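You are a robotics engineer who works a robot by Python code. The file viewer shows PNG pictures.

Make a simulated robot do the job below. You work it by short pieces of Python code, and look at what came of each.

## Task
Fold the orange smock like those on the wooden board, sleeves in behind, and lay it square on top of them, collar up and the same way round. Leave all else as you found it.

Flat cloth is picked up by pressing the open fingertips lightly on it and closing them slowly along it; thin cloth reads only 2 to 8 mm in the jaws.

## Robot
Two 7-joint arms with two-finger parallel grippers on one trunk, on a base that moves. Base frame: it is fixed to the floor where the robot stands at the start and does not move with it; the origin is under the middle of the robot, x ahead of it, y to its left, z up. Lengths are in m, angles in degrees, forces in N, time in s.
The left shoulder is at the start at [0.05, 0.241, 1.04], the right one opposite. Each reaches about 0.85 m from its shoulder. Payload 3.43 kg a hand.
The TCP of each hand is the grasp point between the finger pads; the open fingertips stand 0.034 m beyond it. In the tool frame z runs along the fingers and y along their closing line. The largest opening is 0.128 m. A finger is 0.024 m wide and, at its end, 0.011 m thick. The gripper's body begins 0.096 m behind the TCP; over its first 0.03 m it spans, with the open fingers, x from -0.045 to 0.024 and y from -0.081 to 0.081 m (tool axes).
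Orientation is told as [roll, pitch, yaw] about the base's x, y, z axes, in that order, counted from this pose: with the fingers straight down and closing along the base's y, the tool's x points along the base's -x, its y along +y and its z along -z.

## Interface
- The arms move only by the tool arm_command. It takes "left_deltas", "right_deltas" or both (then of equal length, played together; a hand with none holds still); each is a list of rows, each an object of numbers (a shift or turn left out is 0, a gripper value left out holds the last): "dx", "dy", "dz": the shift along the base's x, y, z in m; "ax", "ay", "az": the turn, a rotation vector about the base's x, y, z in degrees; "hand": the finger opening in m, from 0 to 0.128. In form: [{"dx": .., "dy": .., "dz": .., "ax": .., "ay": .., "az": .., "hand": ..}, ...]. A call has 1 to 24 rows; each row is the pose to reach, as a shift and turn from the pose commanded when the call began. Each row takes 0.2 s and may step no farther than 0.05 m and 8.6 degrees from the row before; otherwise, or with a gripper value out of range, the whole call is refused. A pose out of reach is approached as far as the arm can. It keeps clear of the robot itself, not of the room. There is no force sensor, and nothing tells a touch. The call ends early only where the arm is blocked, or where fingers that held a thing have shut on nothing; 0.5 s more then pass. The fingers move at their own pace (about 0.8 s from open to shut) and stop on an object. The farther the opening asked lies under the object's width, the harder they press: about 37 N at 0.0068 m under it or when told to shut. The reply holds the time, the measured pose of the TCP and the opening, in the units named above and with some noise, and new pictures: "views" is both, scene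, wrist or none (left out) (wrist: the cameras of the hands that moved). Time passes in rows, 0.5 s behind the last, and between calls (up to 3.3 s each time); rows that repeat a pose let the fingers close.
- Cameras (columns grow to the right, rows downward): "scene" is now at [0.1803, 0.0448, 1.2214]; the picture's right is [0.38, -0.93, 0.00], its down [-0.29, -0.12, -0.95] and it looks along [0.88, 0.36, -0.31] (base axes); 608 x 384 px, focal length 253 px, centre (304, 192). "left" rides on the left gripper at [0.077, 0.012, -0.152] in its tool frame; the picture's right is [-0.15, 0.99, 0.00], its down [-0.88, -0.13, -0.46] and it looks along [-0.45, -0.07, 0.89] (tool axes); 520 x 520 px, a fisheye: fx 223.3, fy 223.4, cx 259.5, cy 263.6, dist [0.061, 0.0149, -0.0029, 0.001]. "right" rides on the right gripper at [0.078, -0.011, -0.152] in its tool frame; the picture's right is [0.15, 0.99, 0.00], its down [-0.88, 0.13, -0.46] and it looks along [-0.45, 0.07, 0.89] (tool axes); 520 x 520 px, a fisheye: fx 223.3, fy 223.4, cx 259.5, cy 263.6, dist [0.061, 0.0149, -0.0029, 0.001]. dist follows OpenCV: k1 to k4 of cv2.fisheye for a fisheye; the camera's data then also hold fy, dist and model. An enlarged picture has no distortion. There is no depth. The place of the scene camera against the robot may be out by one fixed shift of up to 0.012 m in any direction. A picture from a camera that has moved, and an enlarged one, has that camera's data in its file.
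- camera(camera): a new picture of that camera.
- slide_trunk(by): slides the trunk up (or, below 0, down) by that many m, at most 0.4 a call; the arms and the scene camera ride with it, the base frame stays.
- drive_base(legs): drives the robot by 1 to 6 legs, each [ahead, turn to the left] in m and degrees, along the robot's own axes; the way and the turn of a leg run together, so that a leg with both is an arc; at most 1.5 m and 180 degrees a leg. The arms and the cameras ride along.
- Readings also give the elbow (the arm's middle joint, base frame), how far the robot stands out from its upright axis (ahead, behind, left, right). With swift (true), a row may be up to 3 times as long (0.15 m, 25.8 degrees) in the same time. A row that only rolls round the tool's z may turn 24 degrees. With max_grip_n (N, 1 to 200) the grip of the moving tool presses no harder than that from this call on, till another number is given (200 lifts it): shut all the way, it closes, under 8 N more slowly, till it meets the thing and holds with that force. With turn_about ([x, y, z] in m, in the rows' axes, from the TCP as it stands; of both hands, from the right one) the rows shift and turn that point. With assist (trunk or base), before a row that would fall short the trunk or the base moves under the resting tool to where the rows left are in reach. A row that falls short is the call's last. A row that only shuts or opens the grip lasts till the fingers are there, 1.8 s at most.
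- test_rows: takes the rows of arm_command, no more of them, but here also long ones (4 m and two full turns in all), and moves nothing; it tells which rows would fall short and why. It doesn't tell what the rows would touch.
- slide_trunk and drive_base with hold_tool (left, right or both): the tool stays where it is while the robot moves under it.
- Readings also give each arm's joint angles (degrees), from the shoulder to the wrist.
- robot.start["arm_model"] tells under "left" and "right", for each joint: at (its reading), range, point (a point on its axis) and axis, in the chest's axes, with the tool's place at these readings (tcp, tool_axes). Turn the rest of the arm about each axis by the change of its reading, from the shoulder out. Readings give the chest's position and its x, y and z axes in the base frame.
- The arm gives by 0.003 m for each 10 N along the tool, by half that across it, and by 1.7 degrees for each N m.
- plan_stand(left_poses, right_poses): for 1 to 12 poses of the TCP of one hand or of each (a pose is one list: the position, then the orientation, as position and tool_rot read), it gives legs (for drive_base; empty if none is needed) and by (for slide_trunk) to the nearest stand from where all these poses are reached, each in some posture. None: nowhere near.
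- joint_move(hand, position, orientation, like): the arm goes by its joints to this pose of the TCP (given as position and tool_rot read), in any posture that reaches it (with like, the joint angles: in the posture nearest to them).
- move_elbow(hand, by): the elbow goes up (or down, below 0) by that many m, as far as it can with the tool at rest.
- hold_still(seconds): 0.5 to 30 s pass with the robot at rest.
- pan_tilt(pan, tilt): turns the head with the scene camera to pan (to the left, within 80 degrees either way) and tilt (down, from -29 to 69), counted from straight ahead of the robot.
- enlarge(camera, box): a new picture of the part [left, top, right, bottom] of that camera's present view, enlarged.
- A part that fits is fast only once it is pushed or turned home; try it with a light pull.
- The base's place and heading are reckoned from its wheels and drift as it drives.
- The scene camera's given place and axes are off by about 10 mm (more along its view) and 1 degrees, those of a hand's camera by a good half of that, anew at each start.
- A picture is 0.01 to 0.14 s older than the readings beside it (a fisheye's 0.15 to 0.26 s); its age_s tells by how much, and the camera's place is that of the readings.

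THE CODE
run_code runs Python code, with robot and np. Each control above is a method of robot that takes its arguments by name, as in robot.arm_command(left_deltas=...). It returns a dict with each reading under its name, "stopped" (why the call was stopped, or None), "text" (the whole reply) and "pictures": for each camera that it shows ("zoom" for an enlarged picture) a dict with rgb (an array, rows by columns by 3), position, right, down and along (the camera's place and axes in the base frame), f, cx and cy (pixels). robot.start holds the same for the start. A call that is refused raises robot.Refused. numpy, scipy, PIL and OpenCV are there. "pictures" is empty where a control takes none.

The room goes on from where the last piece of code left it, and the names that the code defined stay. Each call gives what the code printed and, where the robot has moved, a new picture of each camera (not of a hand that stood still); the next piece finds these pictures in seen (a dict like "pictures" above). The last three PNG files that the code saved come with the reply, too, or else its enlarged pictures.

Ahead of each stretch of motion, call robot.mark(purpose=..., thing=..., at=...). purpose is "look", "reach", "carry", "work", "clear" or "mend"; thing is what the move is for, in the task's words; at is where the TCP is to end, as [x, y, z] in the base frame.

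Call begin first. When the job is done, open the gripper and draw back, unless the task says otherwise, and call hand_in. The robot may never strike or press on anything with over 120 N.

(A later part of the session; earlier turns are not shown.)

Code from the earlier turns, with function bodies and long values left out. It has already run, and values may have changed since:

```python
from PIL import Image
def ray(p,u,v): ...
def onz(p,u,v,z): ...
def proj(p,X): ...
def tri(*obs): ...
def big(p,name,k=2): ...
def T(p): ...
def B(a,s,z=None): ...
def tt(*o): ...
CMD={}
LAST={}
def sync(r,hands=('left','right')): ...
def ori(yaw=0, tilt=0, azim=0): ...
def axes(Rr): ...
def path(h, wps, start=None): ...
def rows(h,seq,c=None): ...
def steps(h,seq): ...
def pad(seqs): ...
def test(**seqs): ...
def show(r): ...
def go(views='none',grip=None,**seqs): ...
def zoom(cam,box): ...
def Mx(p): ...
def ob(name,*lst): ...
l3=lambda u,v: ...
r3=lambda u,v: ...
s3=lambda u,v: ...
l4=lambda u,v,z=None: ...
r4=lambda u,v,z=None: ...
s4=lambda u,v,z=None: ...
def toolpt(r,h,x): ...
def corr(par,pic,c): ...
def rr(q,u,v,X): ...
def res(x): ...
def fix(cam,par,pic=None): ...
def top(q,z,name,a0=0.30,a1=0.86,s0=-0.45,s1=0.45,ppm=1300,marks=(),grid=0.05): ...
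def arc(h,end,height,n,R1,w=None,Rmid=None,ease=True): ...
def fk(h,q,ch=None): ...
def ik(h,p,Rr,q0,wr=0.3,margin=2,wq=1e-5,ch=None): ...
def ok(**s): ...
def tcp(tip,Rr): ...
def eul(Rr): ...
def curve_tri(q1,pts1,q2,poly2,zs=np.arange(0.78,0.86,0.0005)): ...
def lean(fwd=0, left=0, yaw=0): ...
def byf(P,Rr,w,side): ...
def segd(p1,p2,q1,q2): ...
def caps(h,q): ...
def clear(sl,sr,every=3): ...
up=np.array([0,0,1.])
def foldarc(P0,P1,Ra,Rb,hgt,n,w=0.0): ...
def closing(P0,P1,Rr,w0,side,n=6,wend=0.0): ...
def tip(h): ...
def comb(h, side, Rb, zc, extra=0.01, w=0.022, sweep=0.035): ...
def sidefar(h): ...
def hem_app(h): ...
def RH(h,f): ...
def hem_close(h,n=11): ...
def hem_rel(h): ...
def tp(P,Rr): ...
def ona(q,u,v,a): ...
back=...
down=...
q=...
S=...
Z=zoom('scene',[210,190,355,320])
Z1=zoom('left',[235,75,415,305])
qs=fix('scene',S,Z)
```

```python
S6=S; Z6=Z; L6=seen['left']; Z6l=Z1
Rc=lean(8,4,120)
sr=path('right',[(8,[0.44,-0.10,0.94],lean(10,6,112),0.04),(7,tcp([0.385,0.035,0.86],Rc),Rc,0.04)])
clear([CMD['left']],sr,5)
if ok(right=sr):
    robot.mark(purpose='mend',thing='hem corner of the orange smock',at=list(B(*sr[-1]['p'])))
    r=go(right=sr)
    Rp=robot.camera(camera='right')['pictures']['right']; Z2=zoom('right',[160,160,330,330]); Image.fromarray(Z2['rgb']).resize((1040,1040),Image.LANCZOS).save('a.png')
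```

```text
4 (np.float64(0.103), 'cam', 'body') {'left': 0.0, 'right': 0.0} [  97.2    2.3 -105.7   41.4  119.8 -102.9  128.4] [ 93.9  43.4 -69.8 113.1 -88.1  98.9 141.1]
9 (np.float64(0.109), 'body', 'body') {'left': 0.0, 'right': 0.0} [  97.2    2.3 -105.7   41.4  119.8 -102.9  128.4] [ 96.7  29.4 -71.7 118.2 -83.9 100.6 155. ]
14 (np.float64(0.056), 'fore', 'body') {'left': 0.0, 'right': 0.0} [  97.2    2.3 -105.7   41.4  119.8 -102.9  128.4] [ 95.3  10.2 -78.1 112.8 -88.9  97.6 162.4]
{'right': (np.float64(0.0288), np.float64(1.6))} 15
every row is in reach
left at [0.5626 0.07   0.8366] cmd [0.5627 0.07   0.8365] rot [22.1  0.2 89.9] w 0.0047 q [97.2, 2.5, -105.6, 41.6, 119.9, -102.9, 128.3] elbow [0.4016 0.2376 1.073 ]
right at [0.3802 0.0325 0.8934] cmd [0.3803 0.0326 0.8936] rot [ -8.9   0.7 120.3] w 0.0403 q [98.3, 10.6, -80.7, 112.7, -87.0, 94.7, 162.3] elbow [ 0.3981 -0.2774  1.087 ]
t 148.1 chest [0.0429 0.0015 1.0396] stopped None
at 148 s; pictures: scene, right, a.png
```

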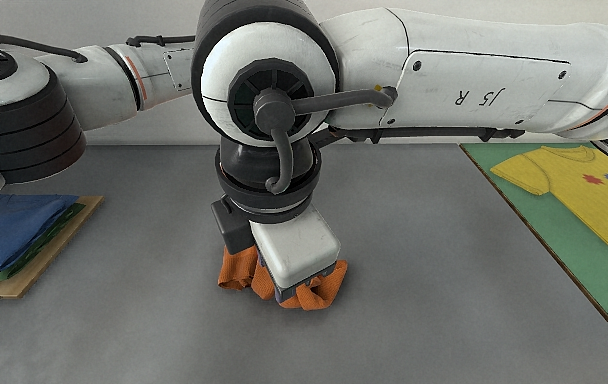

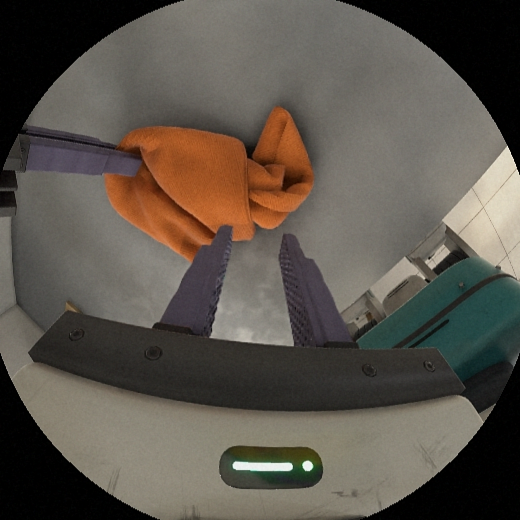

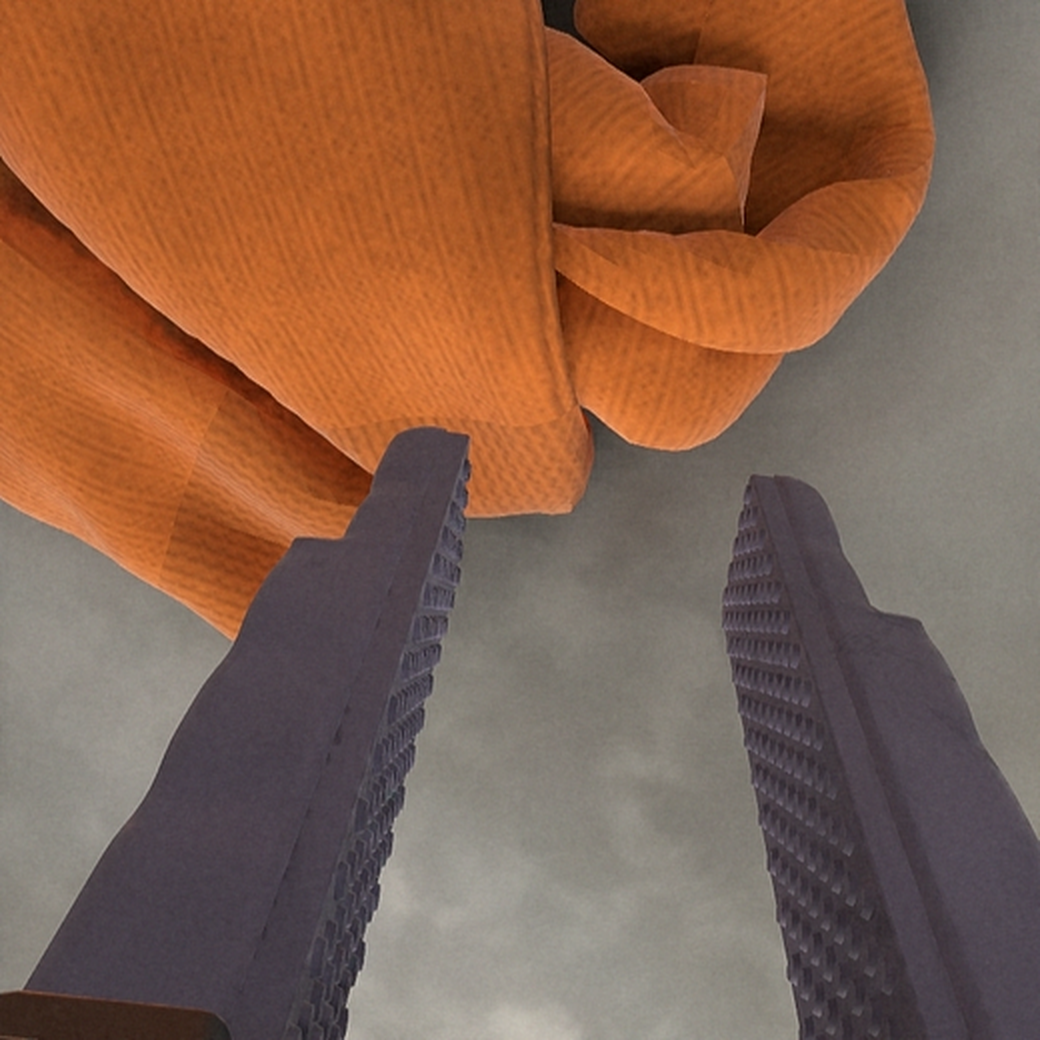

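```python
qs=fix('scene',S6,Z6); qr_=fix('right',Rp,Z2); ql_=fix('left',L6,Z6l)
h2=lambda q,u,v:(q,u/2,v/2)
print('corner',tt(h2(qs,500,650),h2(qr_,572,512)))
print('rib/seam',tt(h2(qs,590,555),h2(qr_,578,405)))
print('rib/left',tt(h2(qs,460,438),h2(qr_,330,428)))
print('seam at sleeve',tt(h2(qs,672,480),h2(qr_,552,240),h2(ql_,615,540)))
print('seam bend',tt(h2(qs,797,415),h2(ql_,412,455)))
print('lump',tt(h2(qs,590,670),h2(qr_,665,448)))
print('left rib edge',tt(h2(qs,258,420),h2(qr_,160,592)))
print('left hem',tt(h2(qs,232,555),h2(ql_,545,868)), tt(h2(qs,415,512),h2(ql_,545,770)))
print('elbow',tt(h2(qs,985,425),h2(ql_,500,197)))
print([T(onz(qr_,u/2,v/2,0.81)) for u,v in[(470,517),(572,512)]])
```

```text
corner (array([0.3848, 0.0595, 0.799 ]), array([0.0008, 0.0008]))
rib/seam (array([0.3986, 0.0356, 0.8202]), array([0.002, 0.002]))
rib/left (array([0.4328, 0.073 , 0.8158]), array([0.0027, 0.0027]))
seam at sleeve (array([0.4183, 0.0148, 0.8236]), array([0.003 , 0.0015, 0.0017]))
seam bend (array([ 0.4595, -0.0165,  0.7891]), array([0.0006, 0.0006]))
lump (array([0.3793, 0.0361, 0.8006]), array([0.0011, 0.0011]))
left rib edge (array([0.4426, 0.1318, 0.8084]), array([0.0019, 0.0019]))
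left hem (array([0.409 , 0.1318, 0.7986]), array([0.0021, 0.0021])) (array([0.4189, 0.0859, 0.805 ]), array([0.0005, 0.0005]))
elbow (array([ 0.4456, -0.0671,  0.8066]), array([0.0001, 0.0001]))
[array([0.4002, 0.0691, 0.81  ]), array([0.3854, 0.0544, 0.81  ])]
at 148 s; pictures: none, as the robot has not moved
```

```python
Rc=lean(8,4,115); wc=0.036; sd=-1
Pc=np.array([0.410,0.068,0.7915])
sr=path('right',[(3,byf(Pc+0.04*up,Rc,wc,sd),Rc,wc),(4,byf(Pc,Rc,wc,sd),None,None)])
cc=closing(Pc,Pc+[-0.006,-0.003,-0.001],Rc,wc,sd,n=7)
if ok(right=sr+cc):
    r=go(right=sr+cc)
    Z2=zoom('right',[160,140,340,320]); Z1=zoom('left',[235,75,415,305])
```

```text
{'right': (np.float64(0.0165), np.float64(1.7))} 15
every row is in reach
left at [0.5626 0.0702 0.8366] cmd [0.5627 0.07   0.8365] rot [22.1  0.2 89.9] w 0.0047 q [97.2, 2.5, -105.6, 41.6, 119.9, -102.9, 128.3] elbow [0.4016 0.2376 1.073 ]
right at [0.3981 0.0622 0.8238] cmd [0.3979 0.062  0.8239] rot [ -8.9   0.  115.4] w 0.0028 q [92.1, 5.9, -88.6, 107.0, -96.2, 88.7, 165.7] elbow [ 0.4027 -0.2514  1.051 ]
t 151.7 chest [0.043  0.0016 1.0395] stopped None
at 152 s; pictures: scene, right, 229_zoom.png, 230_zoom.png
```

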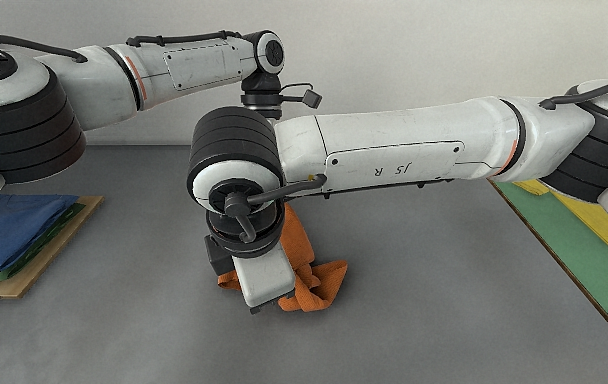

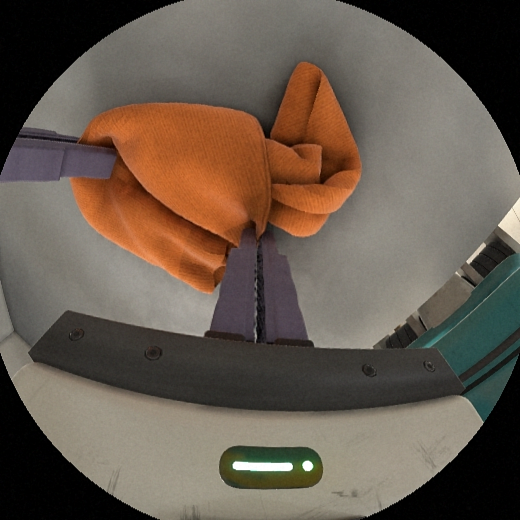

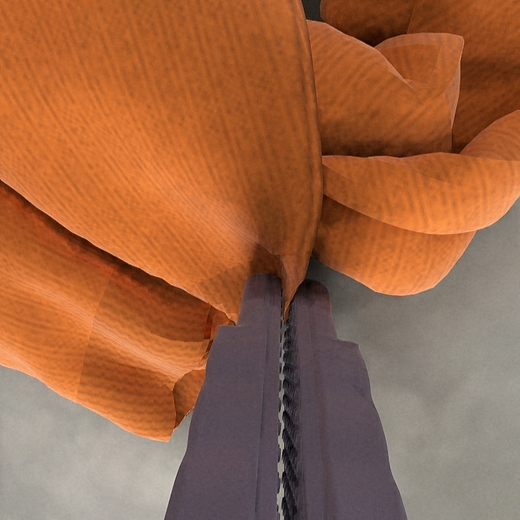

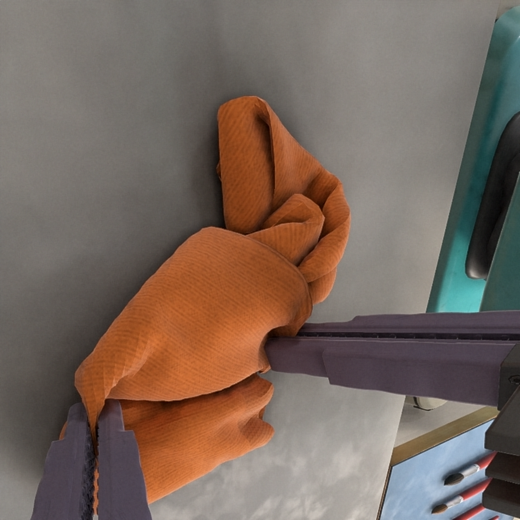

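```python
sr=path('right',[(4,*tp([0.408,0.045,0.845],lean(8,4,112))),(7,*tp([0.42,-0.052,0.845],lean(8,8,104)))])
if ok(right=sr):
    robot.mark(purpose='mend',thing='hem corner of the orange smock',at=list(B(*sr[-1]['p'])))
    r=go(right=sr)
    p=CMD['left']['p']
    Rl=lean(22,-8,-90)
    sl=path('left',[(3,p+[0.004,0,0.004],None,0.026),(3,p+[0.025,0.003,0.055],lean(-16,0,88),None),(11,tcp([0.49,0.17,0.91],lean(0,-6,5)),lean(0,-6,5),0.04),(13,tcp([0.385,0.135,0.855],Rl),Rl,0.045)])
    clear(sl,[CMD['right']],4)
    if ok(left=sl[:17]):
        robot.mark(purpose='mend',thing='left end of the hem of the orange smock',at=list(B(*sl[-1]['p'])))
        r=go(left=sl)
        S=robot.camera(camera='scene')['pictures']['scene']; Lp=robot.camera(camera='left')['pictures']['left']
        Z=zoom('scene',[205,185,385,320]); Z1=zoom('left',[190,160,400,370]); Z2=zoom('right',[60,110,340,390])
```

```text
{'right': (np.float64(0.0196), np.float64(1.3))} 11
every row is in reach
left at [0.5617 0.0688 0.8368] cmd [0.5627 0.07   0.8365] rot [22.3  0.5 89.9] w 0.0047 q [97.2, 2.5, -105.5, 41.5, 120.2, -102.9, 128.3] elbow [0.4016 0.2376 1.073 ]
right at [ 0.4161 -0.056   0.8785] cmd [ 0.4153 -0.0567  0.8783] rot [ -9.8  -5.9 105.1] w 0.0028 q [93.4, 31.7, -79.3, 121.3, -89.0, 90.8, 165.2] elbow [ 0.3665 -0.3853  1.059 ]
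t 154.4 chest [0.043  0.0018 1.0395] stopped None
3 (np.float64(0.09), 'body', 'body') {'left': 0.0, 'right': 0.0} [  98.9    1.4 -105.5   39.1  119.4 -103.5  126.6] [ 93.5  31.7 -79.5 121.3 -89.   90.9 165.3]
7 (np.float64(0.078), 'cam', 'body') {'left': 0.0, 'right': 0.0} [ 105.6    6.6 -102.9   48.2  116.6 -102.5  113.9] [ 93.5  31.7 -79.5 121.3 -89.   90.9 165.3]
11 (np.float64(0.092), 'cam', 'body') {'left': 0.0, 'right': 0.0} [109.8  24.3 -98.   75.7 112.3 -98.3  94. ] [ 93.5  31.7 -79.5 121.3 -89.   90.9 165.3]
15 (np.float64(0.118), 'body', 'body') {'left': 0.0, 'right': 0.0} [110.5  40.2 -92.6  96.4 110.1 -95.5  70. ] [ 93.5  31.7 -79.5 121.3 -89.   90.9 165.3]
19 (np.float64(0.099), 'body', 'body') {'left': 0.0, 'right': 0.0} [110.9  45.4 -89.7 110.6 106.  -94.2  49.4] [ 93.5  31.7 -79.5 121.3 -89.   90.9 165.3]
23 (np.float64(0.115), 'body', 'body') {'left': 0.0, 'right': 0.0} [110.8  49.2 -87.9 125.7  99.9 -91.4  30.7] [ 93.5  31.7 -79.5 121.3 -89.   90.9 165.3]
27 (np.float64(0.143), 'body', 'body') {'left': 0.0, 'right': 0.0} [109.   51.7 -87.7 140.1  91.5 -86.2  12.9] [ 93.5  31.7 -79.5 121.3 -89.   90.9 165.3]
29 (np.float64(0.119), 'body', 'body') {'left': 0.014, 'right': 0.0} [ 98.   48.9 -79.5 142.   86.  -89.7   1.9] [ 93.5  31.7 -79.5 121.3 -89.   90.9 165.3]
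{'left': (np.float64(0.0242), np.float64(7.7))} 17
every row is in reach
!! time: 162.0
left_position: [0.9672, 0.7462, 0.8936]
left_tool_rot: [20.1, -8.1, -107.0]
left_width: 0.0437
left_joint angles: [109.2, 51.4, -89.7, 143.5, 88.6, -83.6, 7.5]
left_elbow: [0.992, 1.086, 1.109]
left hand out of reach, approached as far as the arm can: row 15 (row 15: joint 4 at its end (1 is at the shoulder); short by 0.012 m and 6.0 degrees)
right_position: [0.9324, 0.5451, 0.8783]
right_tool_rot: [-9.5, -5.7, 85.4]
right_width: 0.0028
right_joint angles: [93.4, 31.6, -79.5, 121.2, -88.9, 91.1, 165.4]
right_elbow: [0.776, 0.252, 1.06]
left joints allow a turn about the tool's z of: [180.0, -160.0]
trunk travel left (down, up): [-0.211, 0.19]
robot x, y, heading: [0.5987, 0.7231, -19.6]
stands out: [0.43, 0.28, 0.53, 0.45]
chest position: [0.6011, 0.7251, 1.0402]
chest axes: [[0.9421, -0.3354, 0.0], [0.3354, 0.9421, 0.0], [0.0, 0.0, 1.0]]
head pan, tilt: [0.0, 42.0]
left at [0.3808 0.1444 0.8936] cmd [0.3808 0.1444 0.8936] rot [ 20.1  -8.1 -87.4] w 0.0437 q [109.2, 51.4, -89.7, 143.5, 88.6, -83.6, 7.5] elbow [0.2902 0.4728 1.109 ]
right at [ 0.4155 -0.0567  0.8783] cmd [ 0.4153 -0.0567  0.8783] rot [ -9.5  -5.7 105. ] w 0.0028 q [93.4, 31.6, -79.5, 121.2, -88.9, 91.1, 165.4] elbow [ 0.3665 -0.3853  1.06  ]
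t 162.0 chest [0.043  0.0017 1.0402] stopped None
at 162 s; pictures: scene, right, left, 239_zoom.png, 240_zoom.png, 241_zoom.png
```

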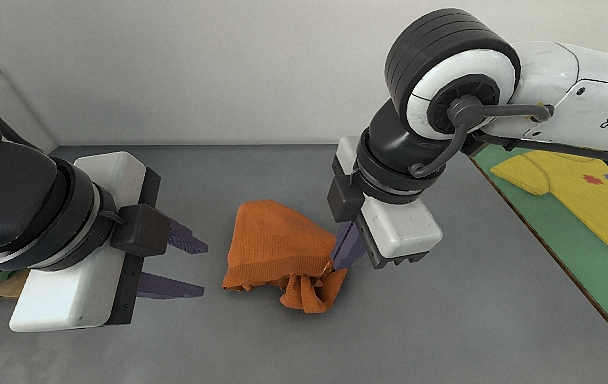

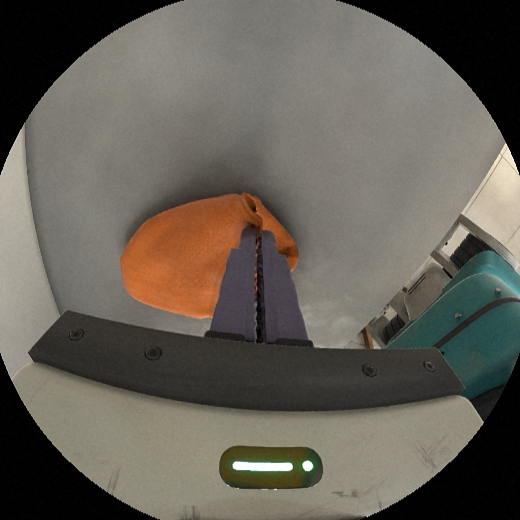

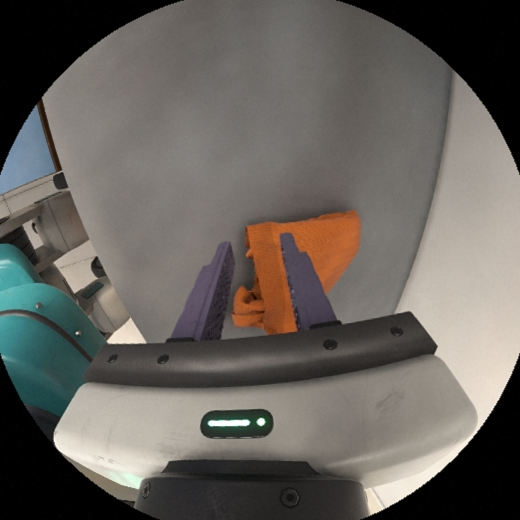

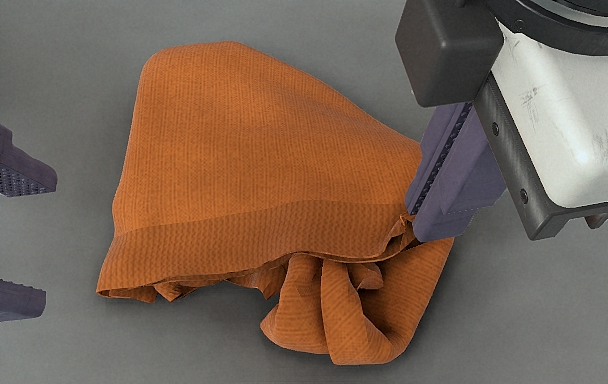

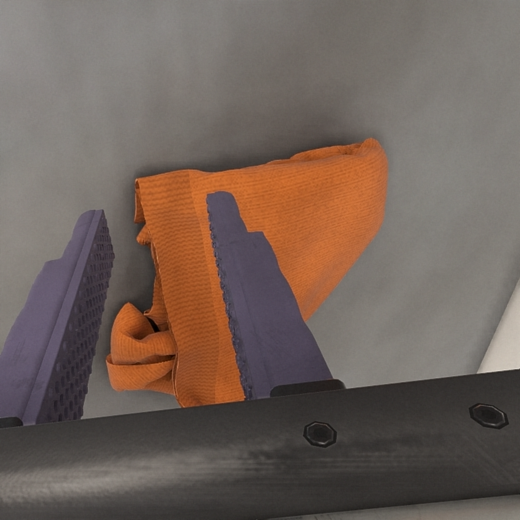

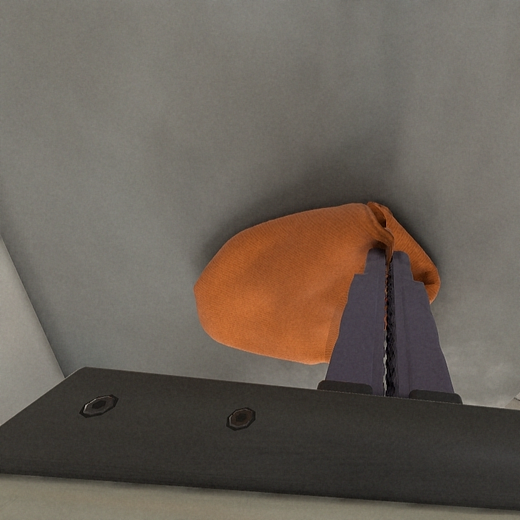

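```python
Z3=zoom('scene',[212,258,292,308]); Z4=zoom('left',[228,205,298,275])
qs=fix('scene',S,Z3); qw=fix('left',Lp,Z4)
a=top(fix('scene',S,Z),0.79,'a.png',a0=0.33,a1=0.62,s0=-0.10,s1=0.18,ppm=2000,grid=0.025); b=top(fix('left',Lp,Z1),0.79,'a.png',a0=0.33,a1=0.62,s0=-0.10,s1=0.18,ppm=2000,grid=0.025)
Image.fromarray(np.hstack([a,b])).save('a.png'); Image.fromarray(Z3['rgb']).save('b.png'); Image.fromarray(Z4['rgb']).save('c.png')
```

```text
at 162 s; pictures: a.png, b.png, c.png
```

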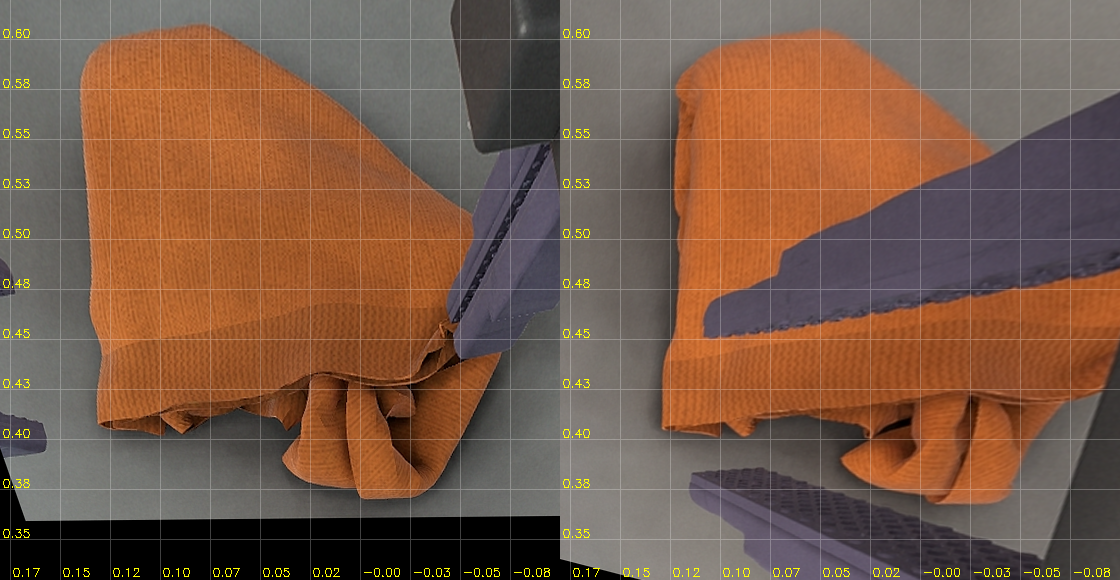

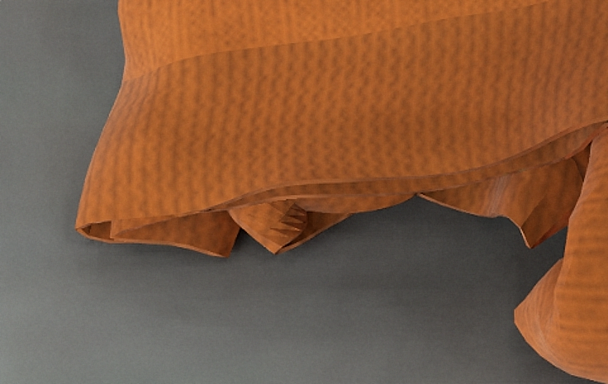

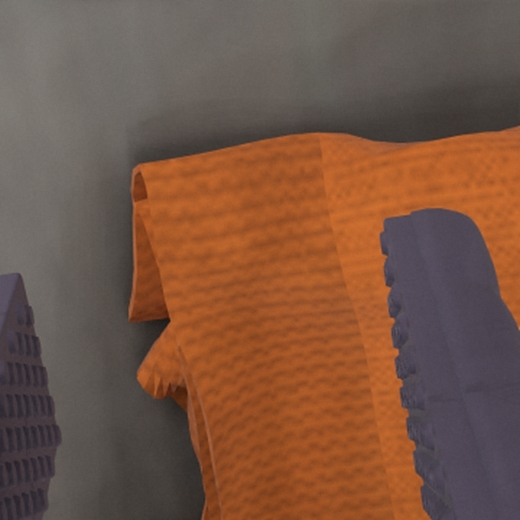

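```python
def scoopclose(P,Rf,w0,sd,dirv,thick,n=9,tmax=17,drag=0.004):
    out=[]
    for k in range(1,n+1):
        f=k/n; w=w0*(1-f); we=max(w,0.005); Rr=Rf(min(np.degrees(np.arcsin(thick/(we+0.008))),tmax))
        out.append(dict(p=byf(np.array(P)-drag*f*np.array(dirv),Rr,we,sd),R=Rr,w=w))
    return out+[out[-1]]
Rf=lambda f:lean(f,-3,-90); P=np.array([0.427,0.114,0.7835]); w0=0.035
sl=path('left',[(4,byf(P+0.035*up,Rf(7),w0,1),Rf(7),w0),(4,byf(P,Rf(6),w0,1),Rf(6),None)])+scoopclose(P,Rf,w0,1,[1,0,0],0.0045,tmax=14)
clear(sl,[CMD['right']],6)
if ok(left=sl):
    r=go(left=sl)
    Z1=zoom('left',[190,160,370,340]); Z=zoom('scene',[205,185,385,320])
```

```text
5 (np.float64(0.09), 'body', 'body') {'left': 0.0, 'right': 0.0} [100.5  39.7 -95.6 126.6  90.8 -82.7  -3.2] [ 93.4  31.7 -79.4 121.3 -89.   91.  165.3]
11 (np.float64(0.094), 'body', 'body') {'left': 0.0, 'right': 0.0} [ 99.   39.7 -97.6 128.4  84.8 -81.   -1. ] [ 93.4  31.7 -79.4 121.3 -89.   91.  165.3]
17 (np.float64(0.094), 'body', 'body') {'left': 0.0, 'right': 0.0} [ 99.3  39.9 -98.4 131.6  79.5 -80.9   2.6] [ 93.4  31.7 -79.4 121.3 -89.   91.  165.3]
{'left': (np.float64(0.0181), np.float64(3.7))} 18
every row is in reach
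left at [0.4122 0.1159 0.8171] cmd [0.4124 0.1158 0.8158] rot [ 14.5  -3.1 -90.7] w 0.0031 q [100.0, 40.0, -99.0, 132.1, 79.3, -80.4, 3.0] elbow [0.3395 0.4267 1.08  ]
right at [ 0.4153 -0.0568  0.8783] cmd [ 0.4153 -0.0567  0.8783] rot [ -9.6  -5.7 105. ] w 0.0028 q [93.4, 31.6, -79.5, 121.2, -88.9, 91.1, 165.4] elbow [ 0.3665 -0.3853  1.06  ]
t 166.1 chest [0.0428 0.0017 1.0402] stopped None
at 166 s; pictures: scene, left, 247_zoom.png, 248_zoom.png
```

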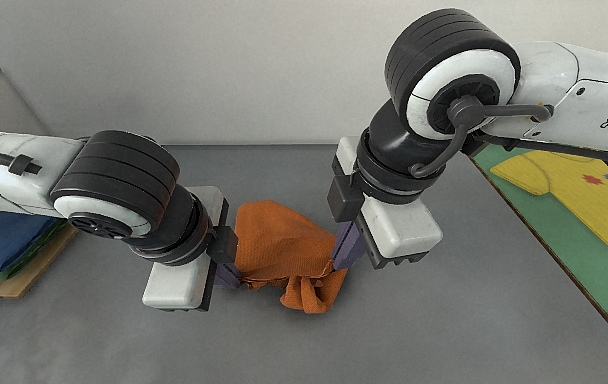

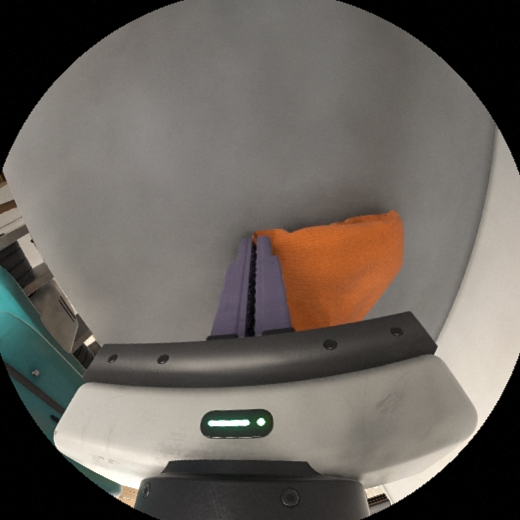

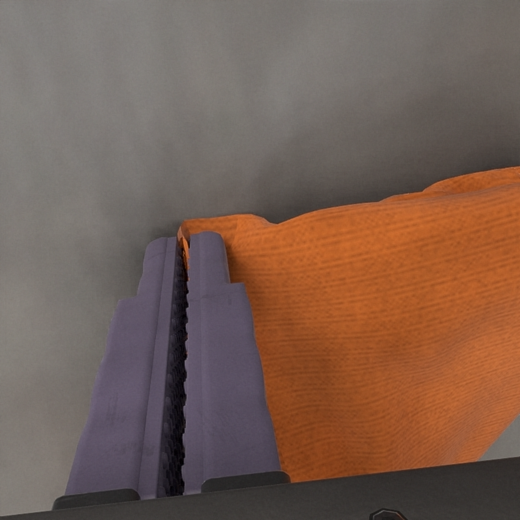

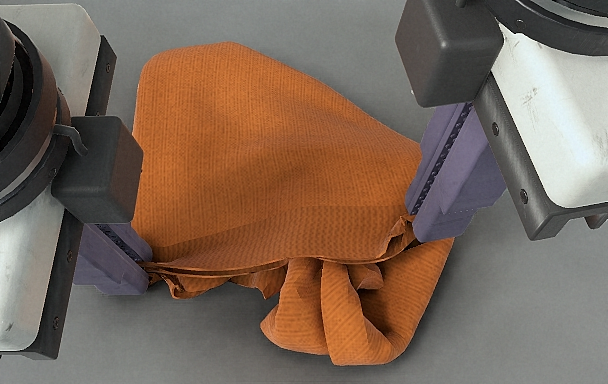

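```python
uf=dict(left=foldarc(tip('left')+0.002*up,[0.745,0.112,0.80],CMD['left']['R'],lean(24,-4,-90),0.135,24),
        right=foldarc(tip('right'),[0.745,-0.066,0.80],CMD['right']['R'],lean(24,6,98),0.105,24))
clear(uf['left'],uf['right'],8)
if ok(**uf):
    robot.mark(purpose='mend',thing='hem of the orange smock',at=list(B(*uf['left'][-1]['p'])))
    r=go(**uf)
    S=robot.camera(camera='scene')['pictures']['scene']
    Z=zoom('scene',[200,145,385,325]); Image.fromarray(Z['rgb']).resize((1216,768),Image.LANCZOS).save('b.png')
    im=top(fix('scene',S,Z),0.79,'a.png',a0=0.33,a1=0.80,s0=-0.14,s1=0.20,ppm=1800,grid=0.05)
```

```text
7 (np.float64(0.088), 'body', 'body') {'left': 0.0, 'right': 0.0} [109.5  38.1 -89.3 116.2  93.4 -87.9 -11.9] [100.7  28.9 -75.7 107.2 -86.4  95.8 156.5]
15 (np.float64(0.095), 'body', 'body') {'left': 0.0, 'right': 0.0} [105.   23.1 -92.1  72.9  88.4 -81.3 -40.1] [ 98.   17.3 -82.4  68.2 -97.1  84.7 130.2]
23 (np.float64(0.097), 'body', 'body') {'left': 0.0, 'right': 0.0} [ 93.6  16.4 -96.   57.4  82.3 -67.  -47.1] [  89.1   11.4  -86.9   53.8 -104.4   70.1  124.9]
{'left': (np.float64(0.0252), np.float64(0.5)), 'right': (np.float64(0.0254), np.float64(0.8))} 24
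every row is in reach
left at [0.7304 0.1145 0.8304] cmd [0.7312 0.1144 0.831 ] rot [ 24.4  -3.7 -91.6] w 0.0031 q [94.4, 16.8, -97.6, 58.5, 83.0, -66.1, -46.2] elbow [0.3946 0.3137 1.059 ]
right at [ 0.7312 -0.0693  0.8307] cmd [ 0.7312 -0.0696  0.8309] rot [-24.5  -2.2  99.8] w 0.0028 q [88.3, 11.3, -84.6, 53.7, -106.2, 71.4, 124.6] elbow [ 0.4014 -0.2805  1.031 ]
t 174.7 chest [0.043  0.0016 1.0381] stopped None
at 175 s; pictures: scene, right, left, b.png, a.png
```

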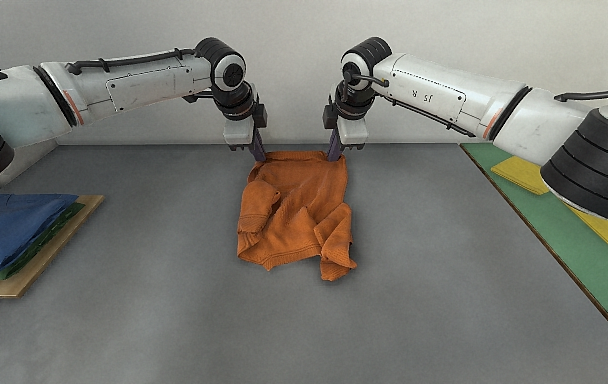

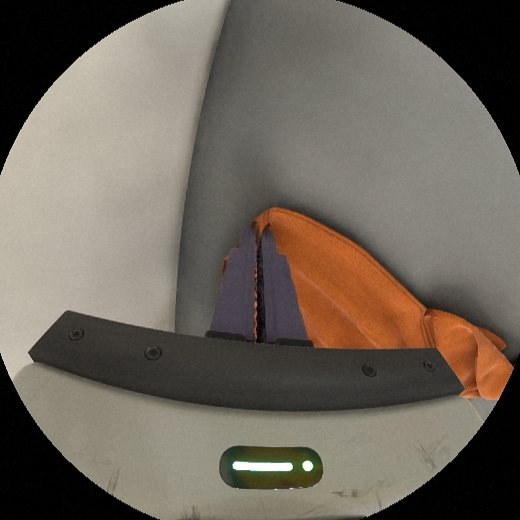

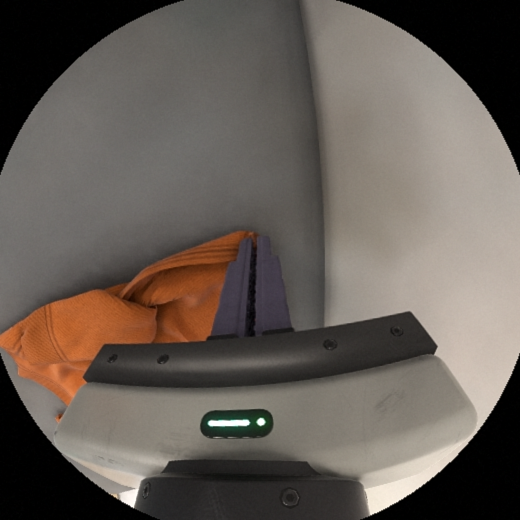

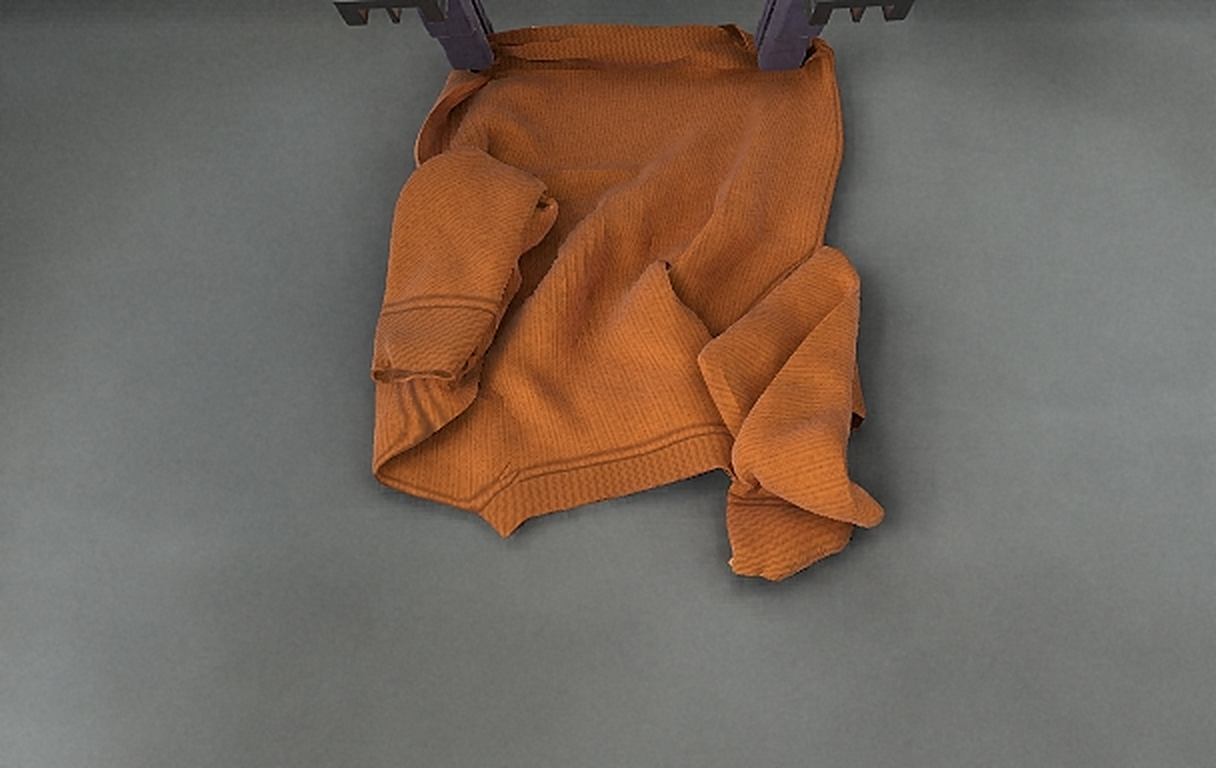

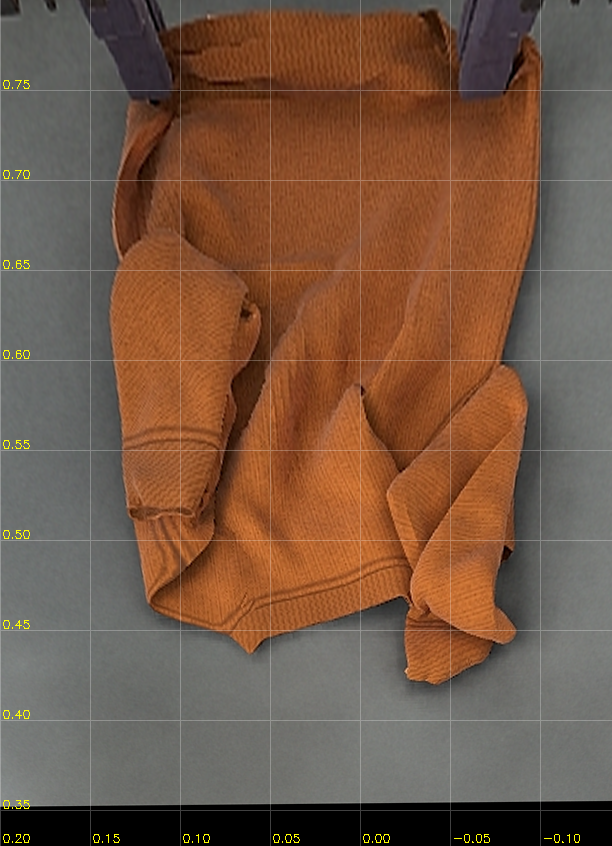

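```python
S7=S; Z7=Z
def rel_to(h,Rb,end,Rend,wend):
    sd=-sidefar(h); t=tip(h); o=np.array([t[0]-0.002,t[1],0.797]); w=0.018
    return path(h,[(1,None,None,0.008),(3,byf(o,Rb,w,sd),Rb,w),(3,byf(o+[0.018,0,0.006],Rb,w,sd),None,None),(3,byf(o+[0.016,0,0.06],Rb,w,sd),None,None),(12,tcp(end,Rend),Rend,wend)])
sl=rel_to('left',lean(26,-4,-90),[0.485,0.125,0.875],lean(15,-4,-90),0.04)
sr=rel_to('right',lean(26,6,98),[0.425,-0.055,0.87],lean(8,5,106),0.04)
if ok(left=sl,right=sr):
    robot.mark(purpose='mend',thing='cuffs of the orange smock',at=list(B(*sl[-1]['p'])))
    r=go(left=sl,right=sr)
    S=robot.camera(camera='scene')['pictures']['scene']; Lp=robot.camera(camera='left')['pictures']['left']; Rp=robot.camera(camera='right')['pictures']['right']
    Z1=zoom('left',[190,160,350,320]); Z2=zoom('right',[170,150,330,310]); Z=zoom('scene',[225,175,375,295])
```

```text
{'left': (np.float64(0.0397), np.float64(0.9)), 'right': (np.float64(0.0478), np.float64(1.6))} 22
every row is in reach
left at [0.4757 0.1281 0.9074] cmd [0.4762 0.1274 0.9078] rot [ 15.4  -4.1 -91. ] w 0.0412 q [108.3, 41.4, -92.2, 118.2, 92.8, -84.6, -13.2] elbow [0.3268 0.4328 1.116 ]
right at [ 0.4203 -0.0585  0.9035] cmd [ 0.4203 -0.058   0.9035] rot [ -9.2  -2.6 106.6] w 0.0397 q [96.5, 29.2, -77.7, 118.0, -85.7, 95.7, 163.1] elbow [ 0.3707 -0.3732  1.076 ]
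t 181.0 chest [0.043  0.0016 1.0398] stopped None
at 181 s; pictures: scene, right, left, 260_zoom.png, 261_zoom.png, 262_zoom.png
```

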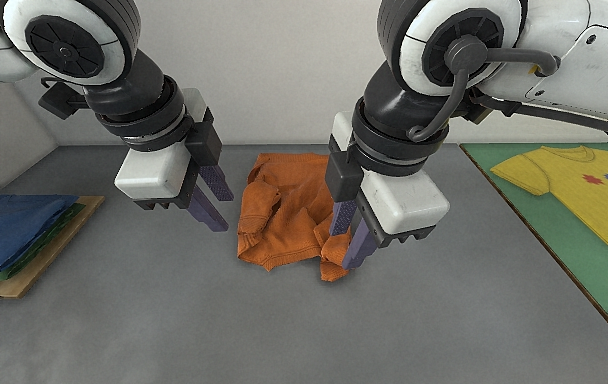

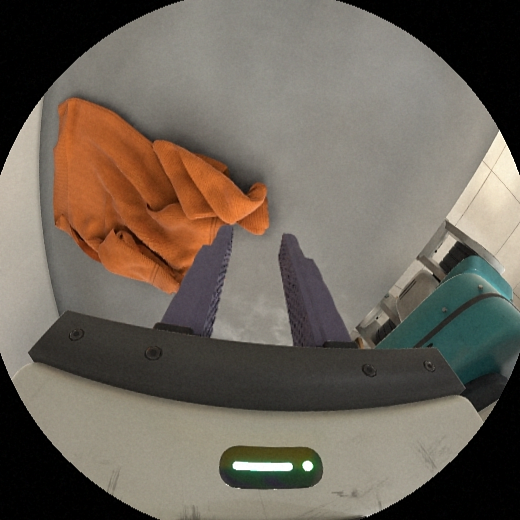

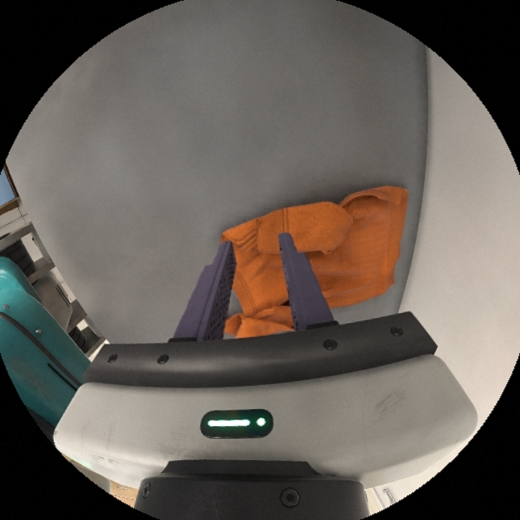

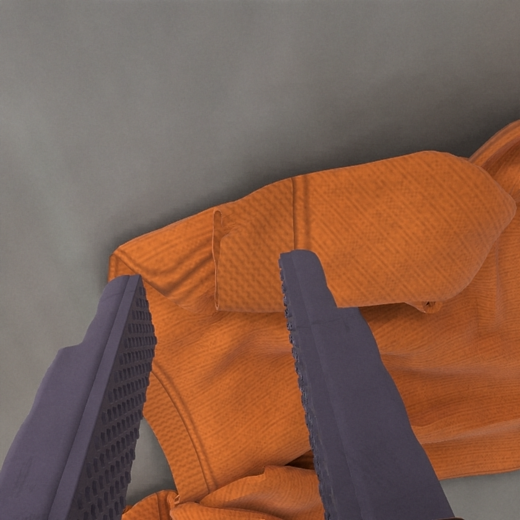

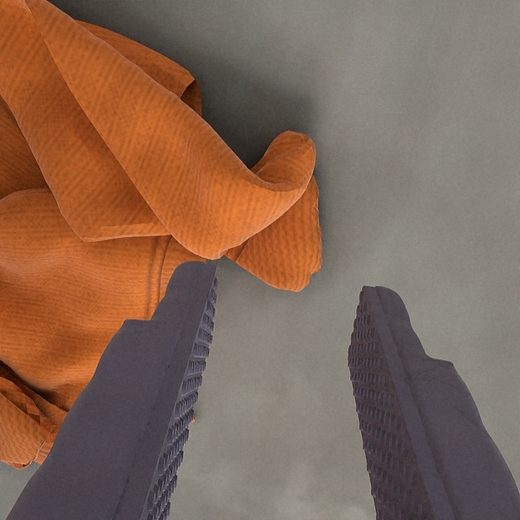

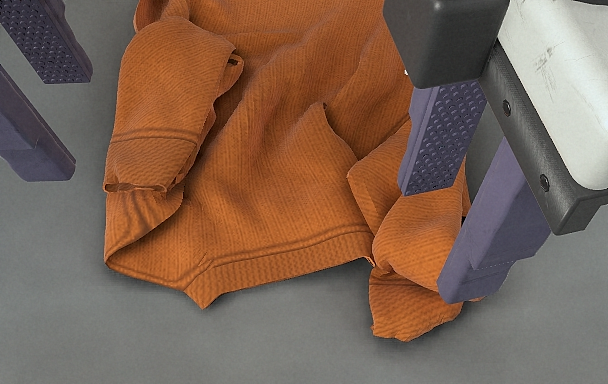

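```python
qs=fix('scene',S,Z); qs7=fix('scene',S7,Z7); qw=fix('left',Lp,Z1); qr_=fix('right',Rp,Z2)
print('Lcuff',tt((qs,104,188),(qw,217,210)),tt((qs,167,188),(qw,217,310)),'seam',tt((qs,110,140),(qw,295,178)))
print('Lcorner',tt((qs,106,262),(qw,113,252)))
print('Rcuff',tt((qs,375,335),(qr_,300,291)),tt((qs,402,341),(qr_,321,268)),tt(h2(qs7,850,543),(qr_,318,185)))
print('Rlobe',tt(h2(qs7,878,515),(qr_,295,133)),tt(h2(qs7,740,480),(qr_,210,258)))
print([T(onz(qr_,u,v,0.79)) for u,v in[(300,291),(321,268),(318,190),(230,258)]])
```

```text
Lcuff (array([0.5067, 0.1237, 0.8003]), array([0.0009, 0.0009])) (array([0.497 , 0.0847, 0.8129]), array([0.0007, 0.0007])) seam (array([0.5429, 0.1283, 0.7994]), array([0., 0.]))
Lcorner (array([0.4612, 0.1145, 0.7947]), array([0.0005, 0.0005]))
Rcuff (array([ 0.4224, -0.029 ,  0.7877]), array([0.0019, 0.0019])) (array([ 0.419 , -0.0424,  0.7883]), array([0.002, 0.002])) (array([ 0.4342, -0.073 ,  0.7902]), array([0.0013, 0.0013]))
Rlobe (array([ 0.4501, -0.0859,  0.7852]), array([0.0004, 0.0004])) (array([ 0.4596, -0.0302,  0.7962]), array([0.0009, 0.0009]))
[array([ 0.4213, -0.0315,  0.79  ]), array([ 0.4179, -0.0446,  0.79  ]), array([ 0.4326, -0.0723,  0.79  ]), array([ 0.4533, -0.0307,  0.79  ])]
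at 181 s; pictures: none, as the robot has not moved
```

```python
Rl=lean(38,-3,-90); wl_=0.036; Pl=np.array([0.505,0.098,0.7995])
sl=path('left',[(5,byf([0.486,0.099,0.808],Rl,wl_,-1),Rl,wl_),(3,byf(Pl,Rl,wl_,-1),None,None)])+closing(Pl,Pl+[0.009,0,0.0],Rl,wl_,-1,n=9)
Rfr=lambda f:lean(f,1.5,106); Pr=np.array([0.441,-0.043,0.7818]); w0=0.031
sr=path('right',[(4,byf(Pr+0.035*up+[-0.004,0,0],Rfr(5),w0,-1),Rfr(5),w0),(4,byf(Pr,Rfr(4),w0,-1),Rfr(4),None)])+scoopclose(Pr,Rfr,w0,-1,[0.96,0.28,0],0.0025,tmax=9)
clear(sl,sr,6)
if ok(left=sl,right=sr):
    r=go(left=sl,right=sr)
    Z1=zoom('left',[170,150,350,330]); Z2=zoom('right',[170,150,350,330])
```

```text
5 (np.float64(0.044), 'body', 'body') {'left': 0.0, 'right': 0.0} [  98.    36.  -100.6  133.5   52.3  -84.3   10.7] [ 90.   25.2 -85.3 115.1 -92.5  92.8 163.6]
11 (np.float64(0.042), 'body', 'body') {'left': 0.0, 'right': 0.0} [  96.9   35.9 -101.6  130.8   50.7  -82.4    9.4] [ 88.7  25.  -86.9 114.6 -95.6  91.3 163.3]
17 (np.float64(0.04), 'body', 'body') {'left': 0.0, 'right': 0.0} [  96.2   35.8 -102.2  131.1   49.7  -82.4    9.9] [ 89.1  25.  -87.6 116.8 -98.8  90.9 165.5]
{'left': (np.float64(0.0193), np.float64(4.6)), 'right': (np.float64(0.0159), np.float64(1.2))} 18
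every row is in reach
left at [0.4941 0.1006 0.8277] cmd [0.4943 0.0998 0.8272] rot [ 38.2  -2.7 -92. ] w 0.0022 q [99.4, 35.6, -105.4, 131.4, 50.2, -79.9, 11.7] elbow [0.3538 0.4074 1.078 ]
right at [ 0.43   -0.0452  0.8178] cmd [ 0.4295 -0.0457  0.815 ] rot [ -9.6   1.2 105.9] w 0.0028 q [89.2, 24.8, -87.2, 117.1, -99.1, 91.4, 165.9] elbow [ 0.3832 -0.3517  1.037 ]
t 185.5 chest [0.0427 0.0017 1.04  ] stopped None
at 186 s; pictures: scene, right, left, 266_zoom.png, 267_zoom.png
```

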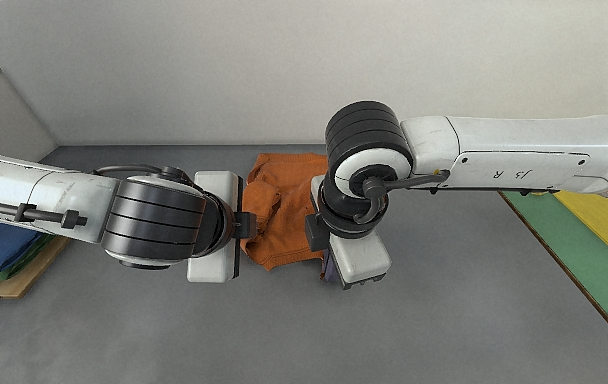

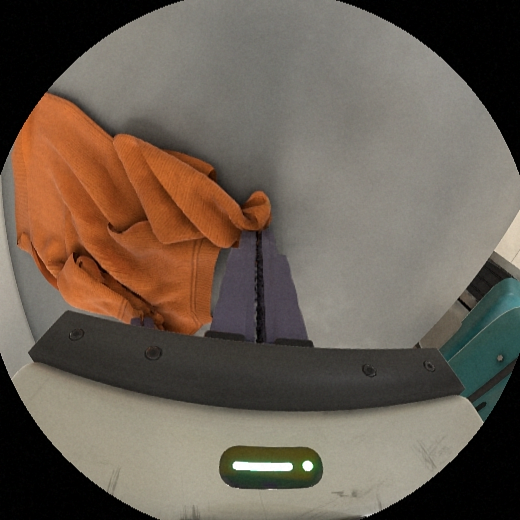

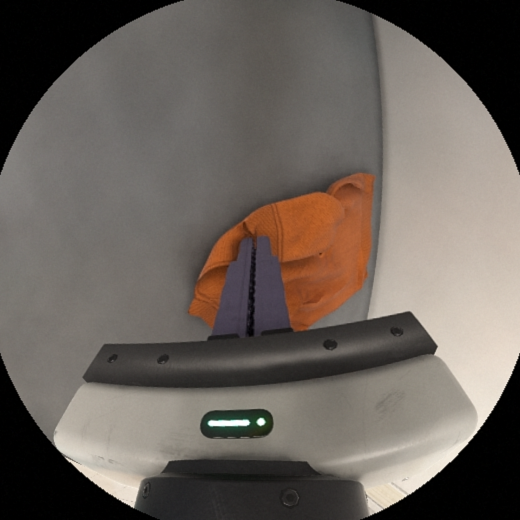

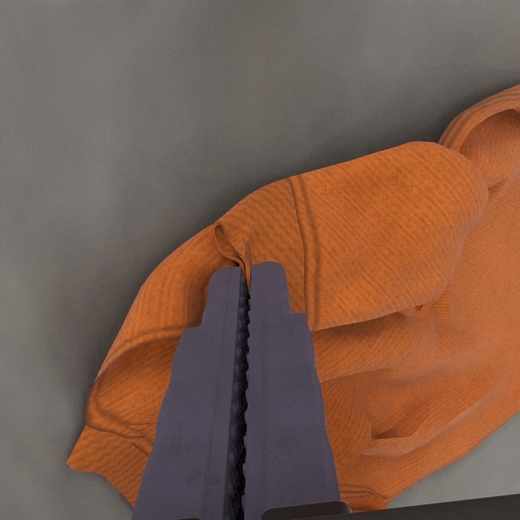

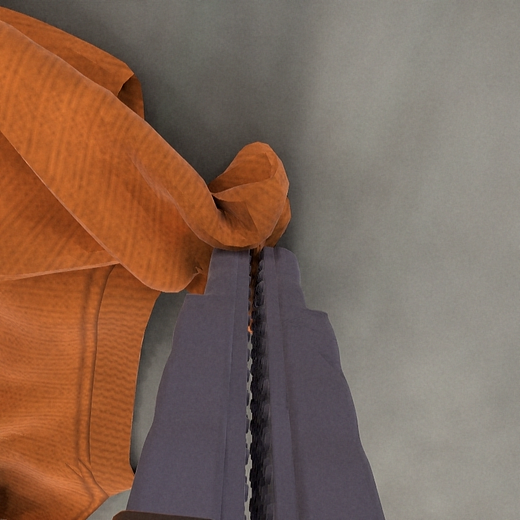

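```python
sl=path('left',[(5,*tp([0.52,0.13,0.865],lean(22,-10,-112))),(11,*tp([0.585,0.32,0.85],lean(6,-14,-185)))])
sr=path('right',[(5,*tp([0.435,-0.11,0.84],lean(6,8,130))),(11,*tp([0.56,-0.335,0.85],lean(8,14,195)))])
clear(sl,sr,4)
if ok(left=sl,right=sr):
    robot.mark(purpose='mend',thing='sleeves of the orange smock',at=list(B(*sl[-1]['p'])))
    r=go(left=sl,right=sr)
    S=robot.camera(camera='scene')['pictures']['scene']
    Z=zoom('scene',[110,120,520,330]); Image.fromarray(Z['rgb']).resize((1216,768),Image.LANCZOS).save('b.png')
```

```text
3 (np.float64(0.117), 'body', 'body') {'left': 0.0, 'right': 0.0} [105.1  45.8 -94.2 122.8  79.5 -75.3 -29.8] [ 91.4  38.7 -79.2 120.9 -88.9  91.8 136.8]
7 (np.float64(0.214), 'body', 'body') {'left': 0.0, 'right': 0.0} [103.1  53.1 -91.6 114.5  91.  -74.6 -71. ] [ 89.9  52.6 -75.9 122.  -86.   90.7 101.5]
11 (np.float64(0.353), 'body', 'body') {'left': 0.0, 'right': 0.0} [ 100.1   57.7  -89.4  101.6   99.5  -78.6 -115.5] [ 87.7  62.5 -73.9 112.1 -84.3  89.4  58. ]
15 (np.float64(0.372), 'upper', 'upper') {'left': 0.0, 'right': 0.0} [  97.7   56.4  -88.6   80.6  103.2  -87.2 -160.7] [ 86.5  62.7 -72.6  88.5 -82.8  91.   10.5]
{'left': (np.float64(0.0259), np.float64(6.5)), 'right': (np.float64(0.0311), np.float64(6.0))} 16
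every row is in reach
left at [0.5812 0.3283 0.8824] cmd [0.5816 0.3282 0.8828] rot [ 13.8   6.8 175.4] w 0.0019 q [101.6, 56.3, -94.7, 80.3, 106.3, -85.0, -161.3] elbow [0.2778 0.4897 1.077 ]
right at [ 0.5553 -0.3436  0.8822] cmd [ 0.5554 -0.3432  0.8827] rot [ -11.2   11.4 -164.9] w 0.0025 q [86.2, 62.9, -72.4, 88.8, -83.1, 90.9, 10.4] elbow [ 0.2516 -0.5069  1.036 ]
t 189.4 chest [0.0431 0.0018 1.0406] stopped None
at 189 s; pictures: scene, right, left, b.png
```

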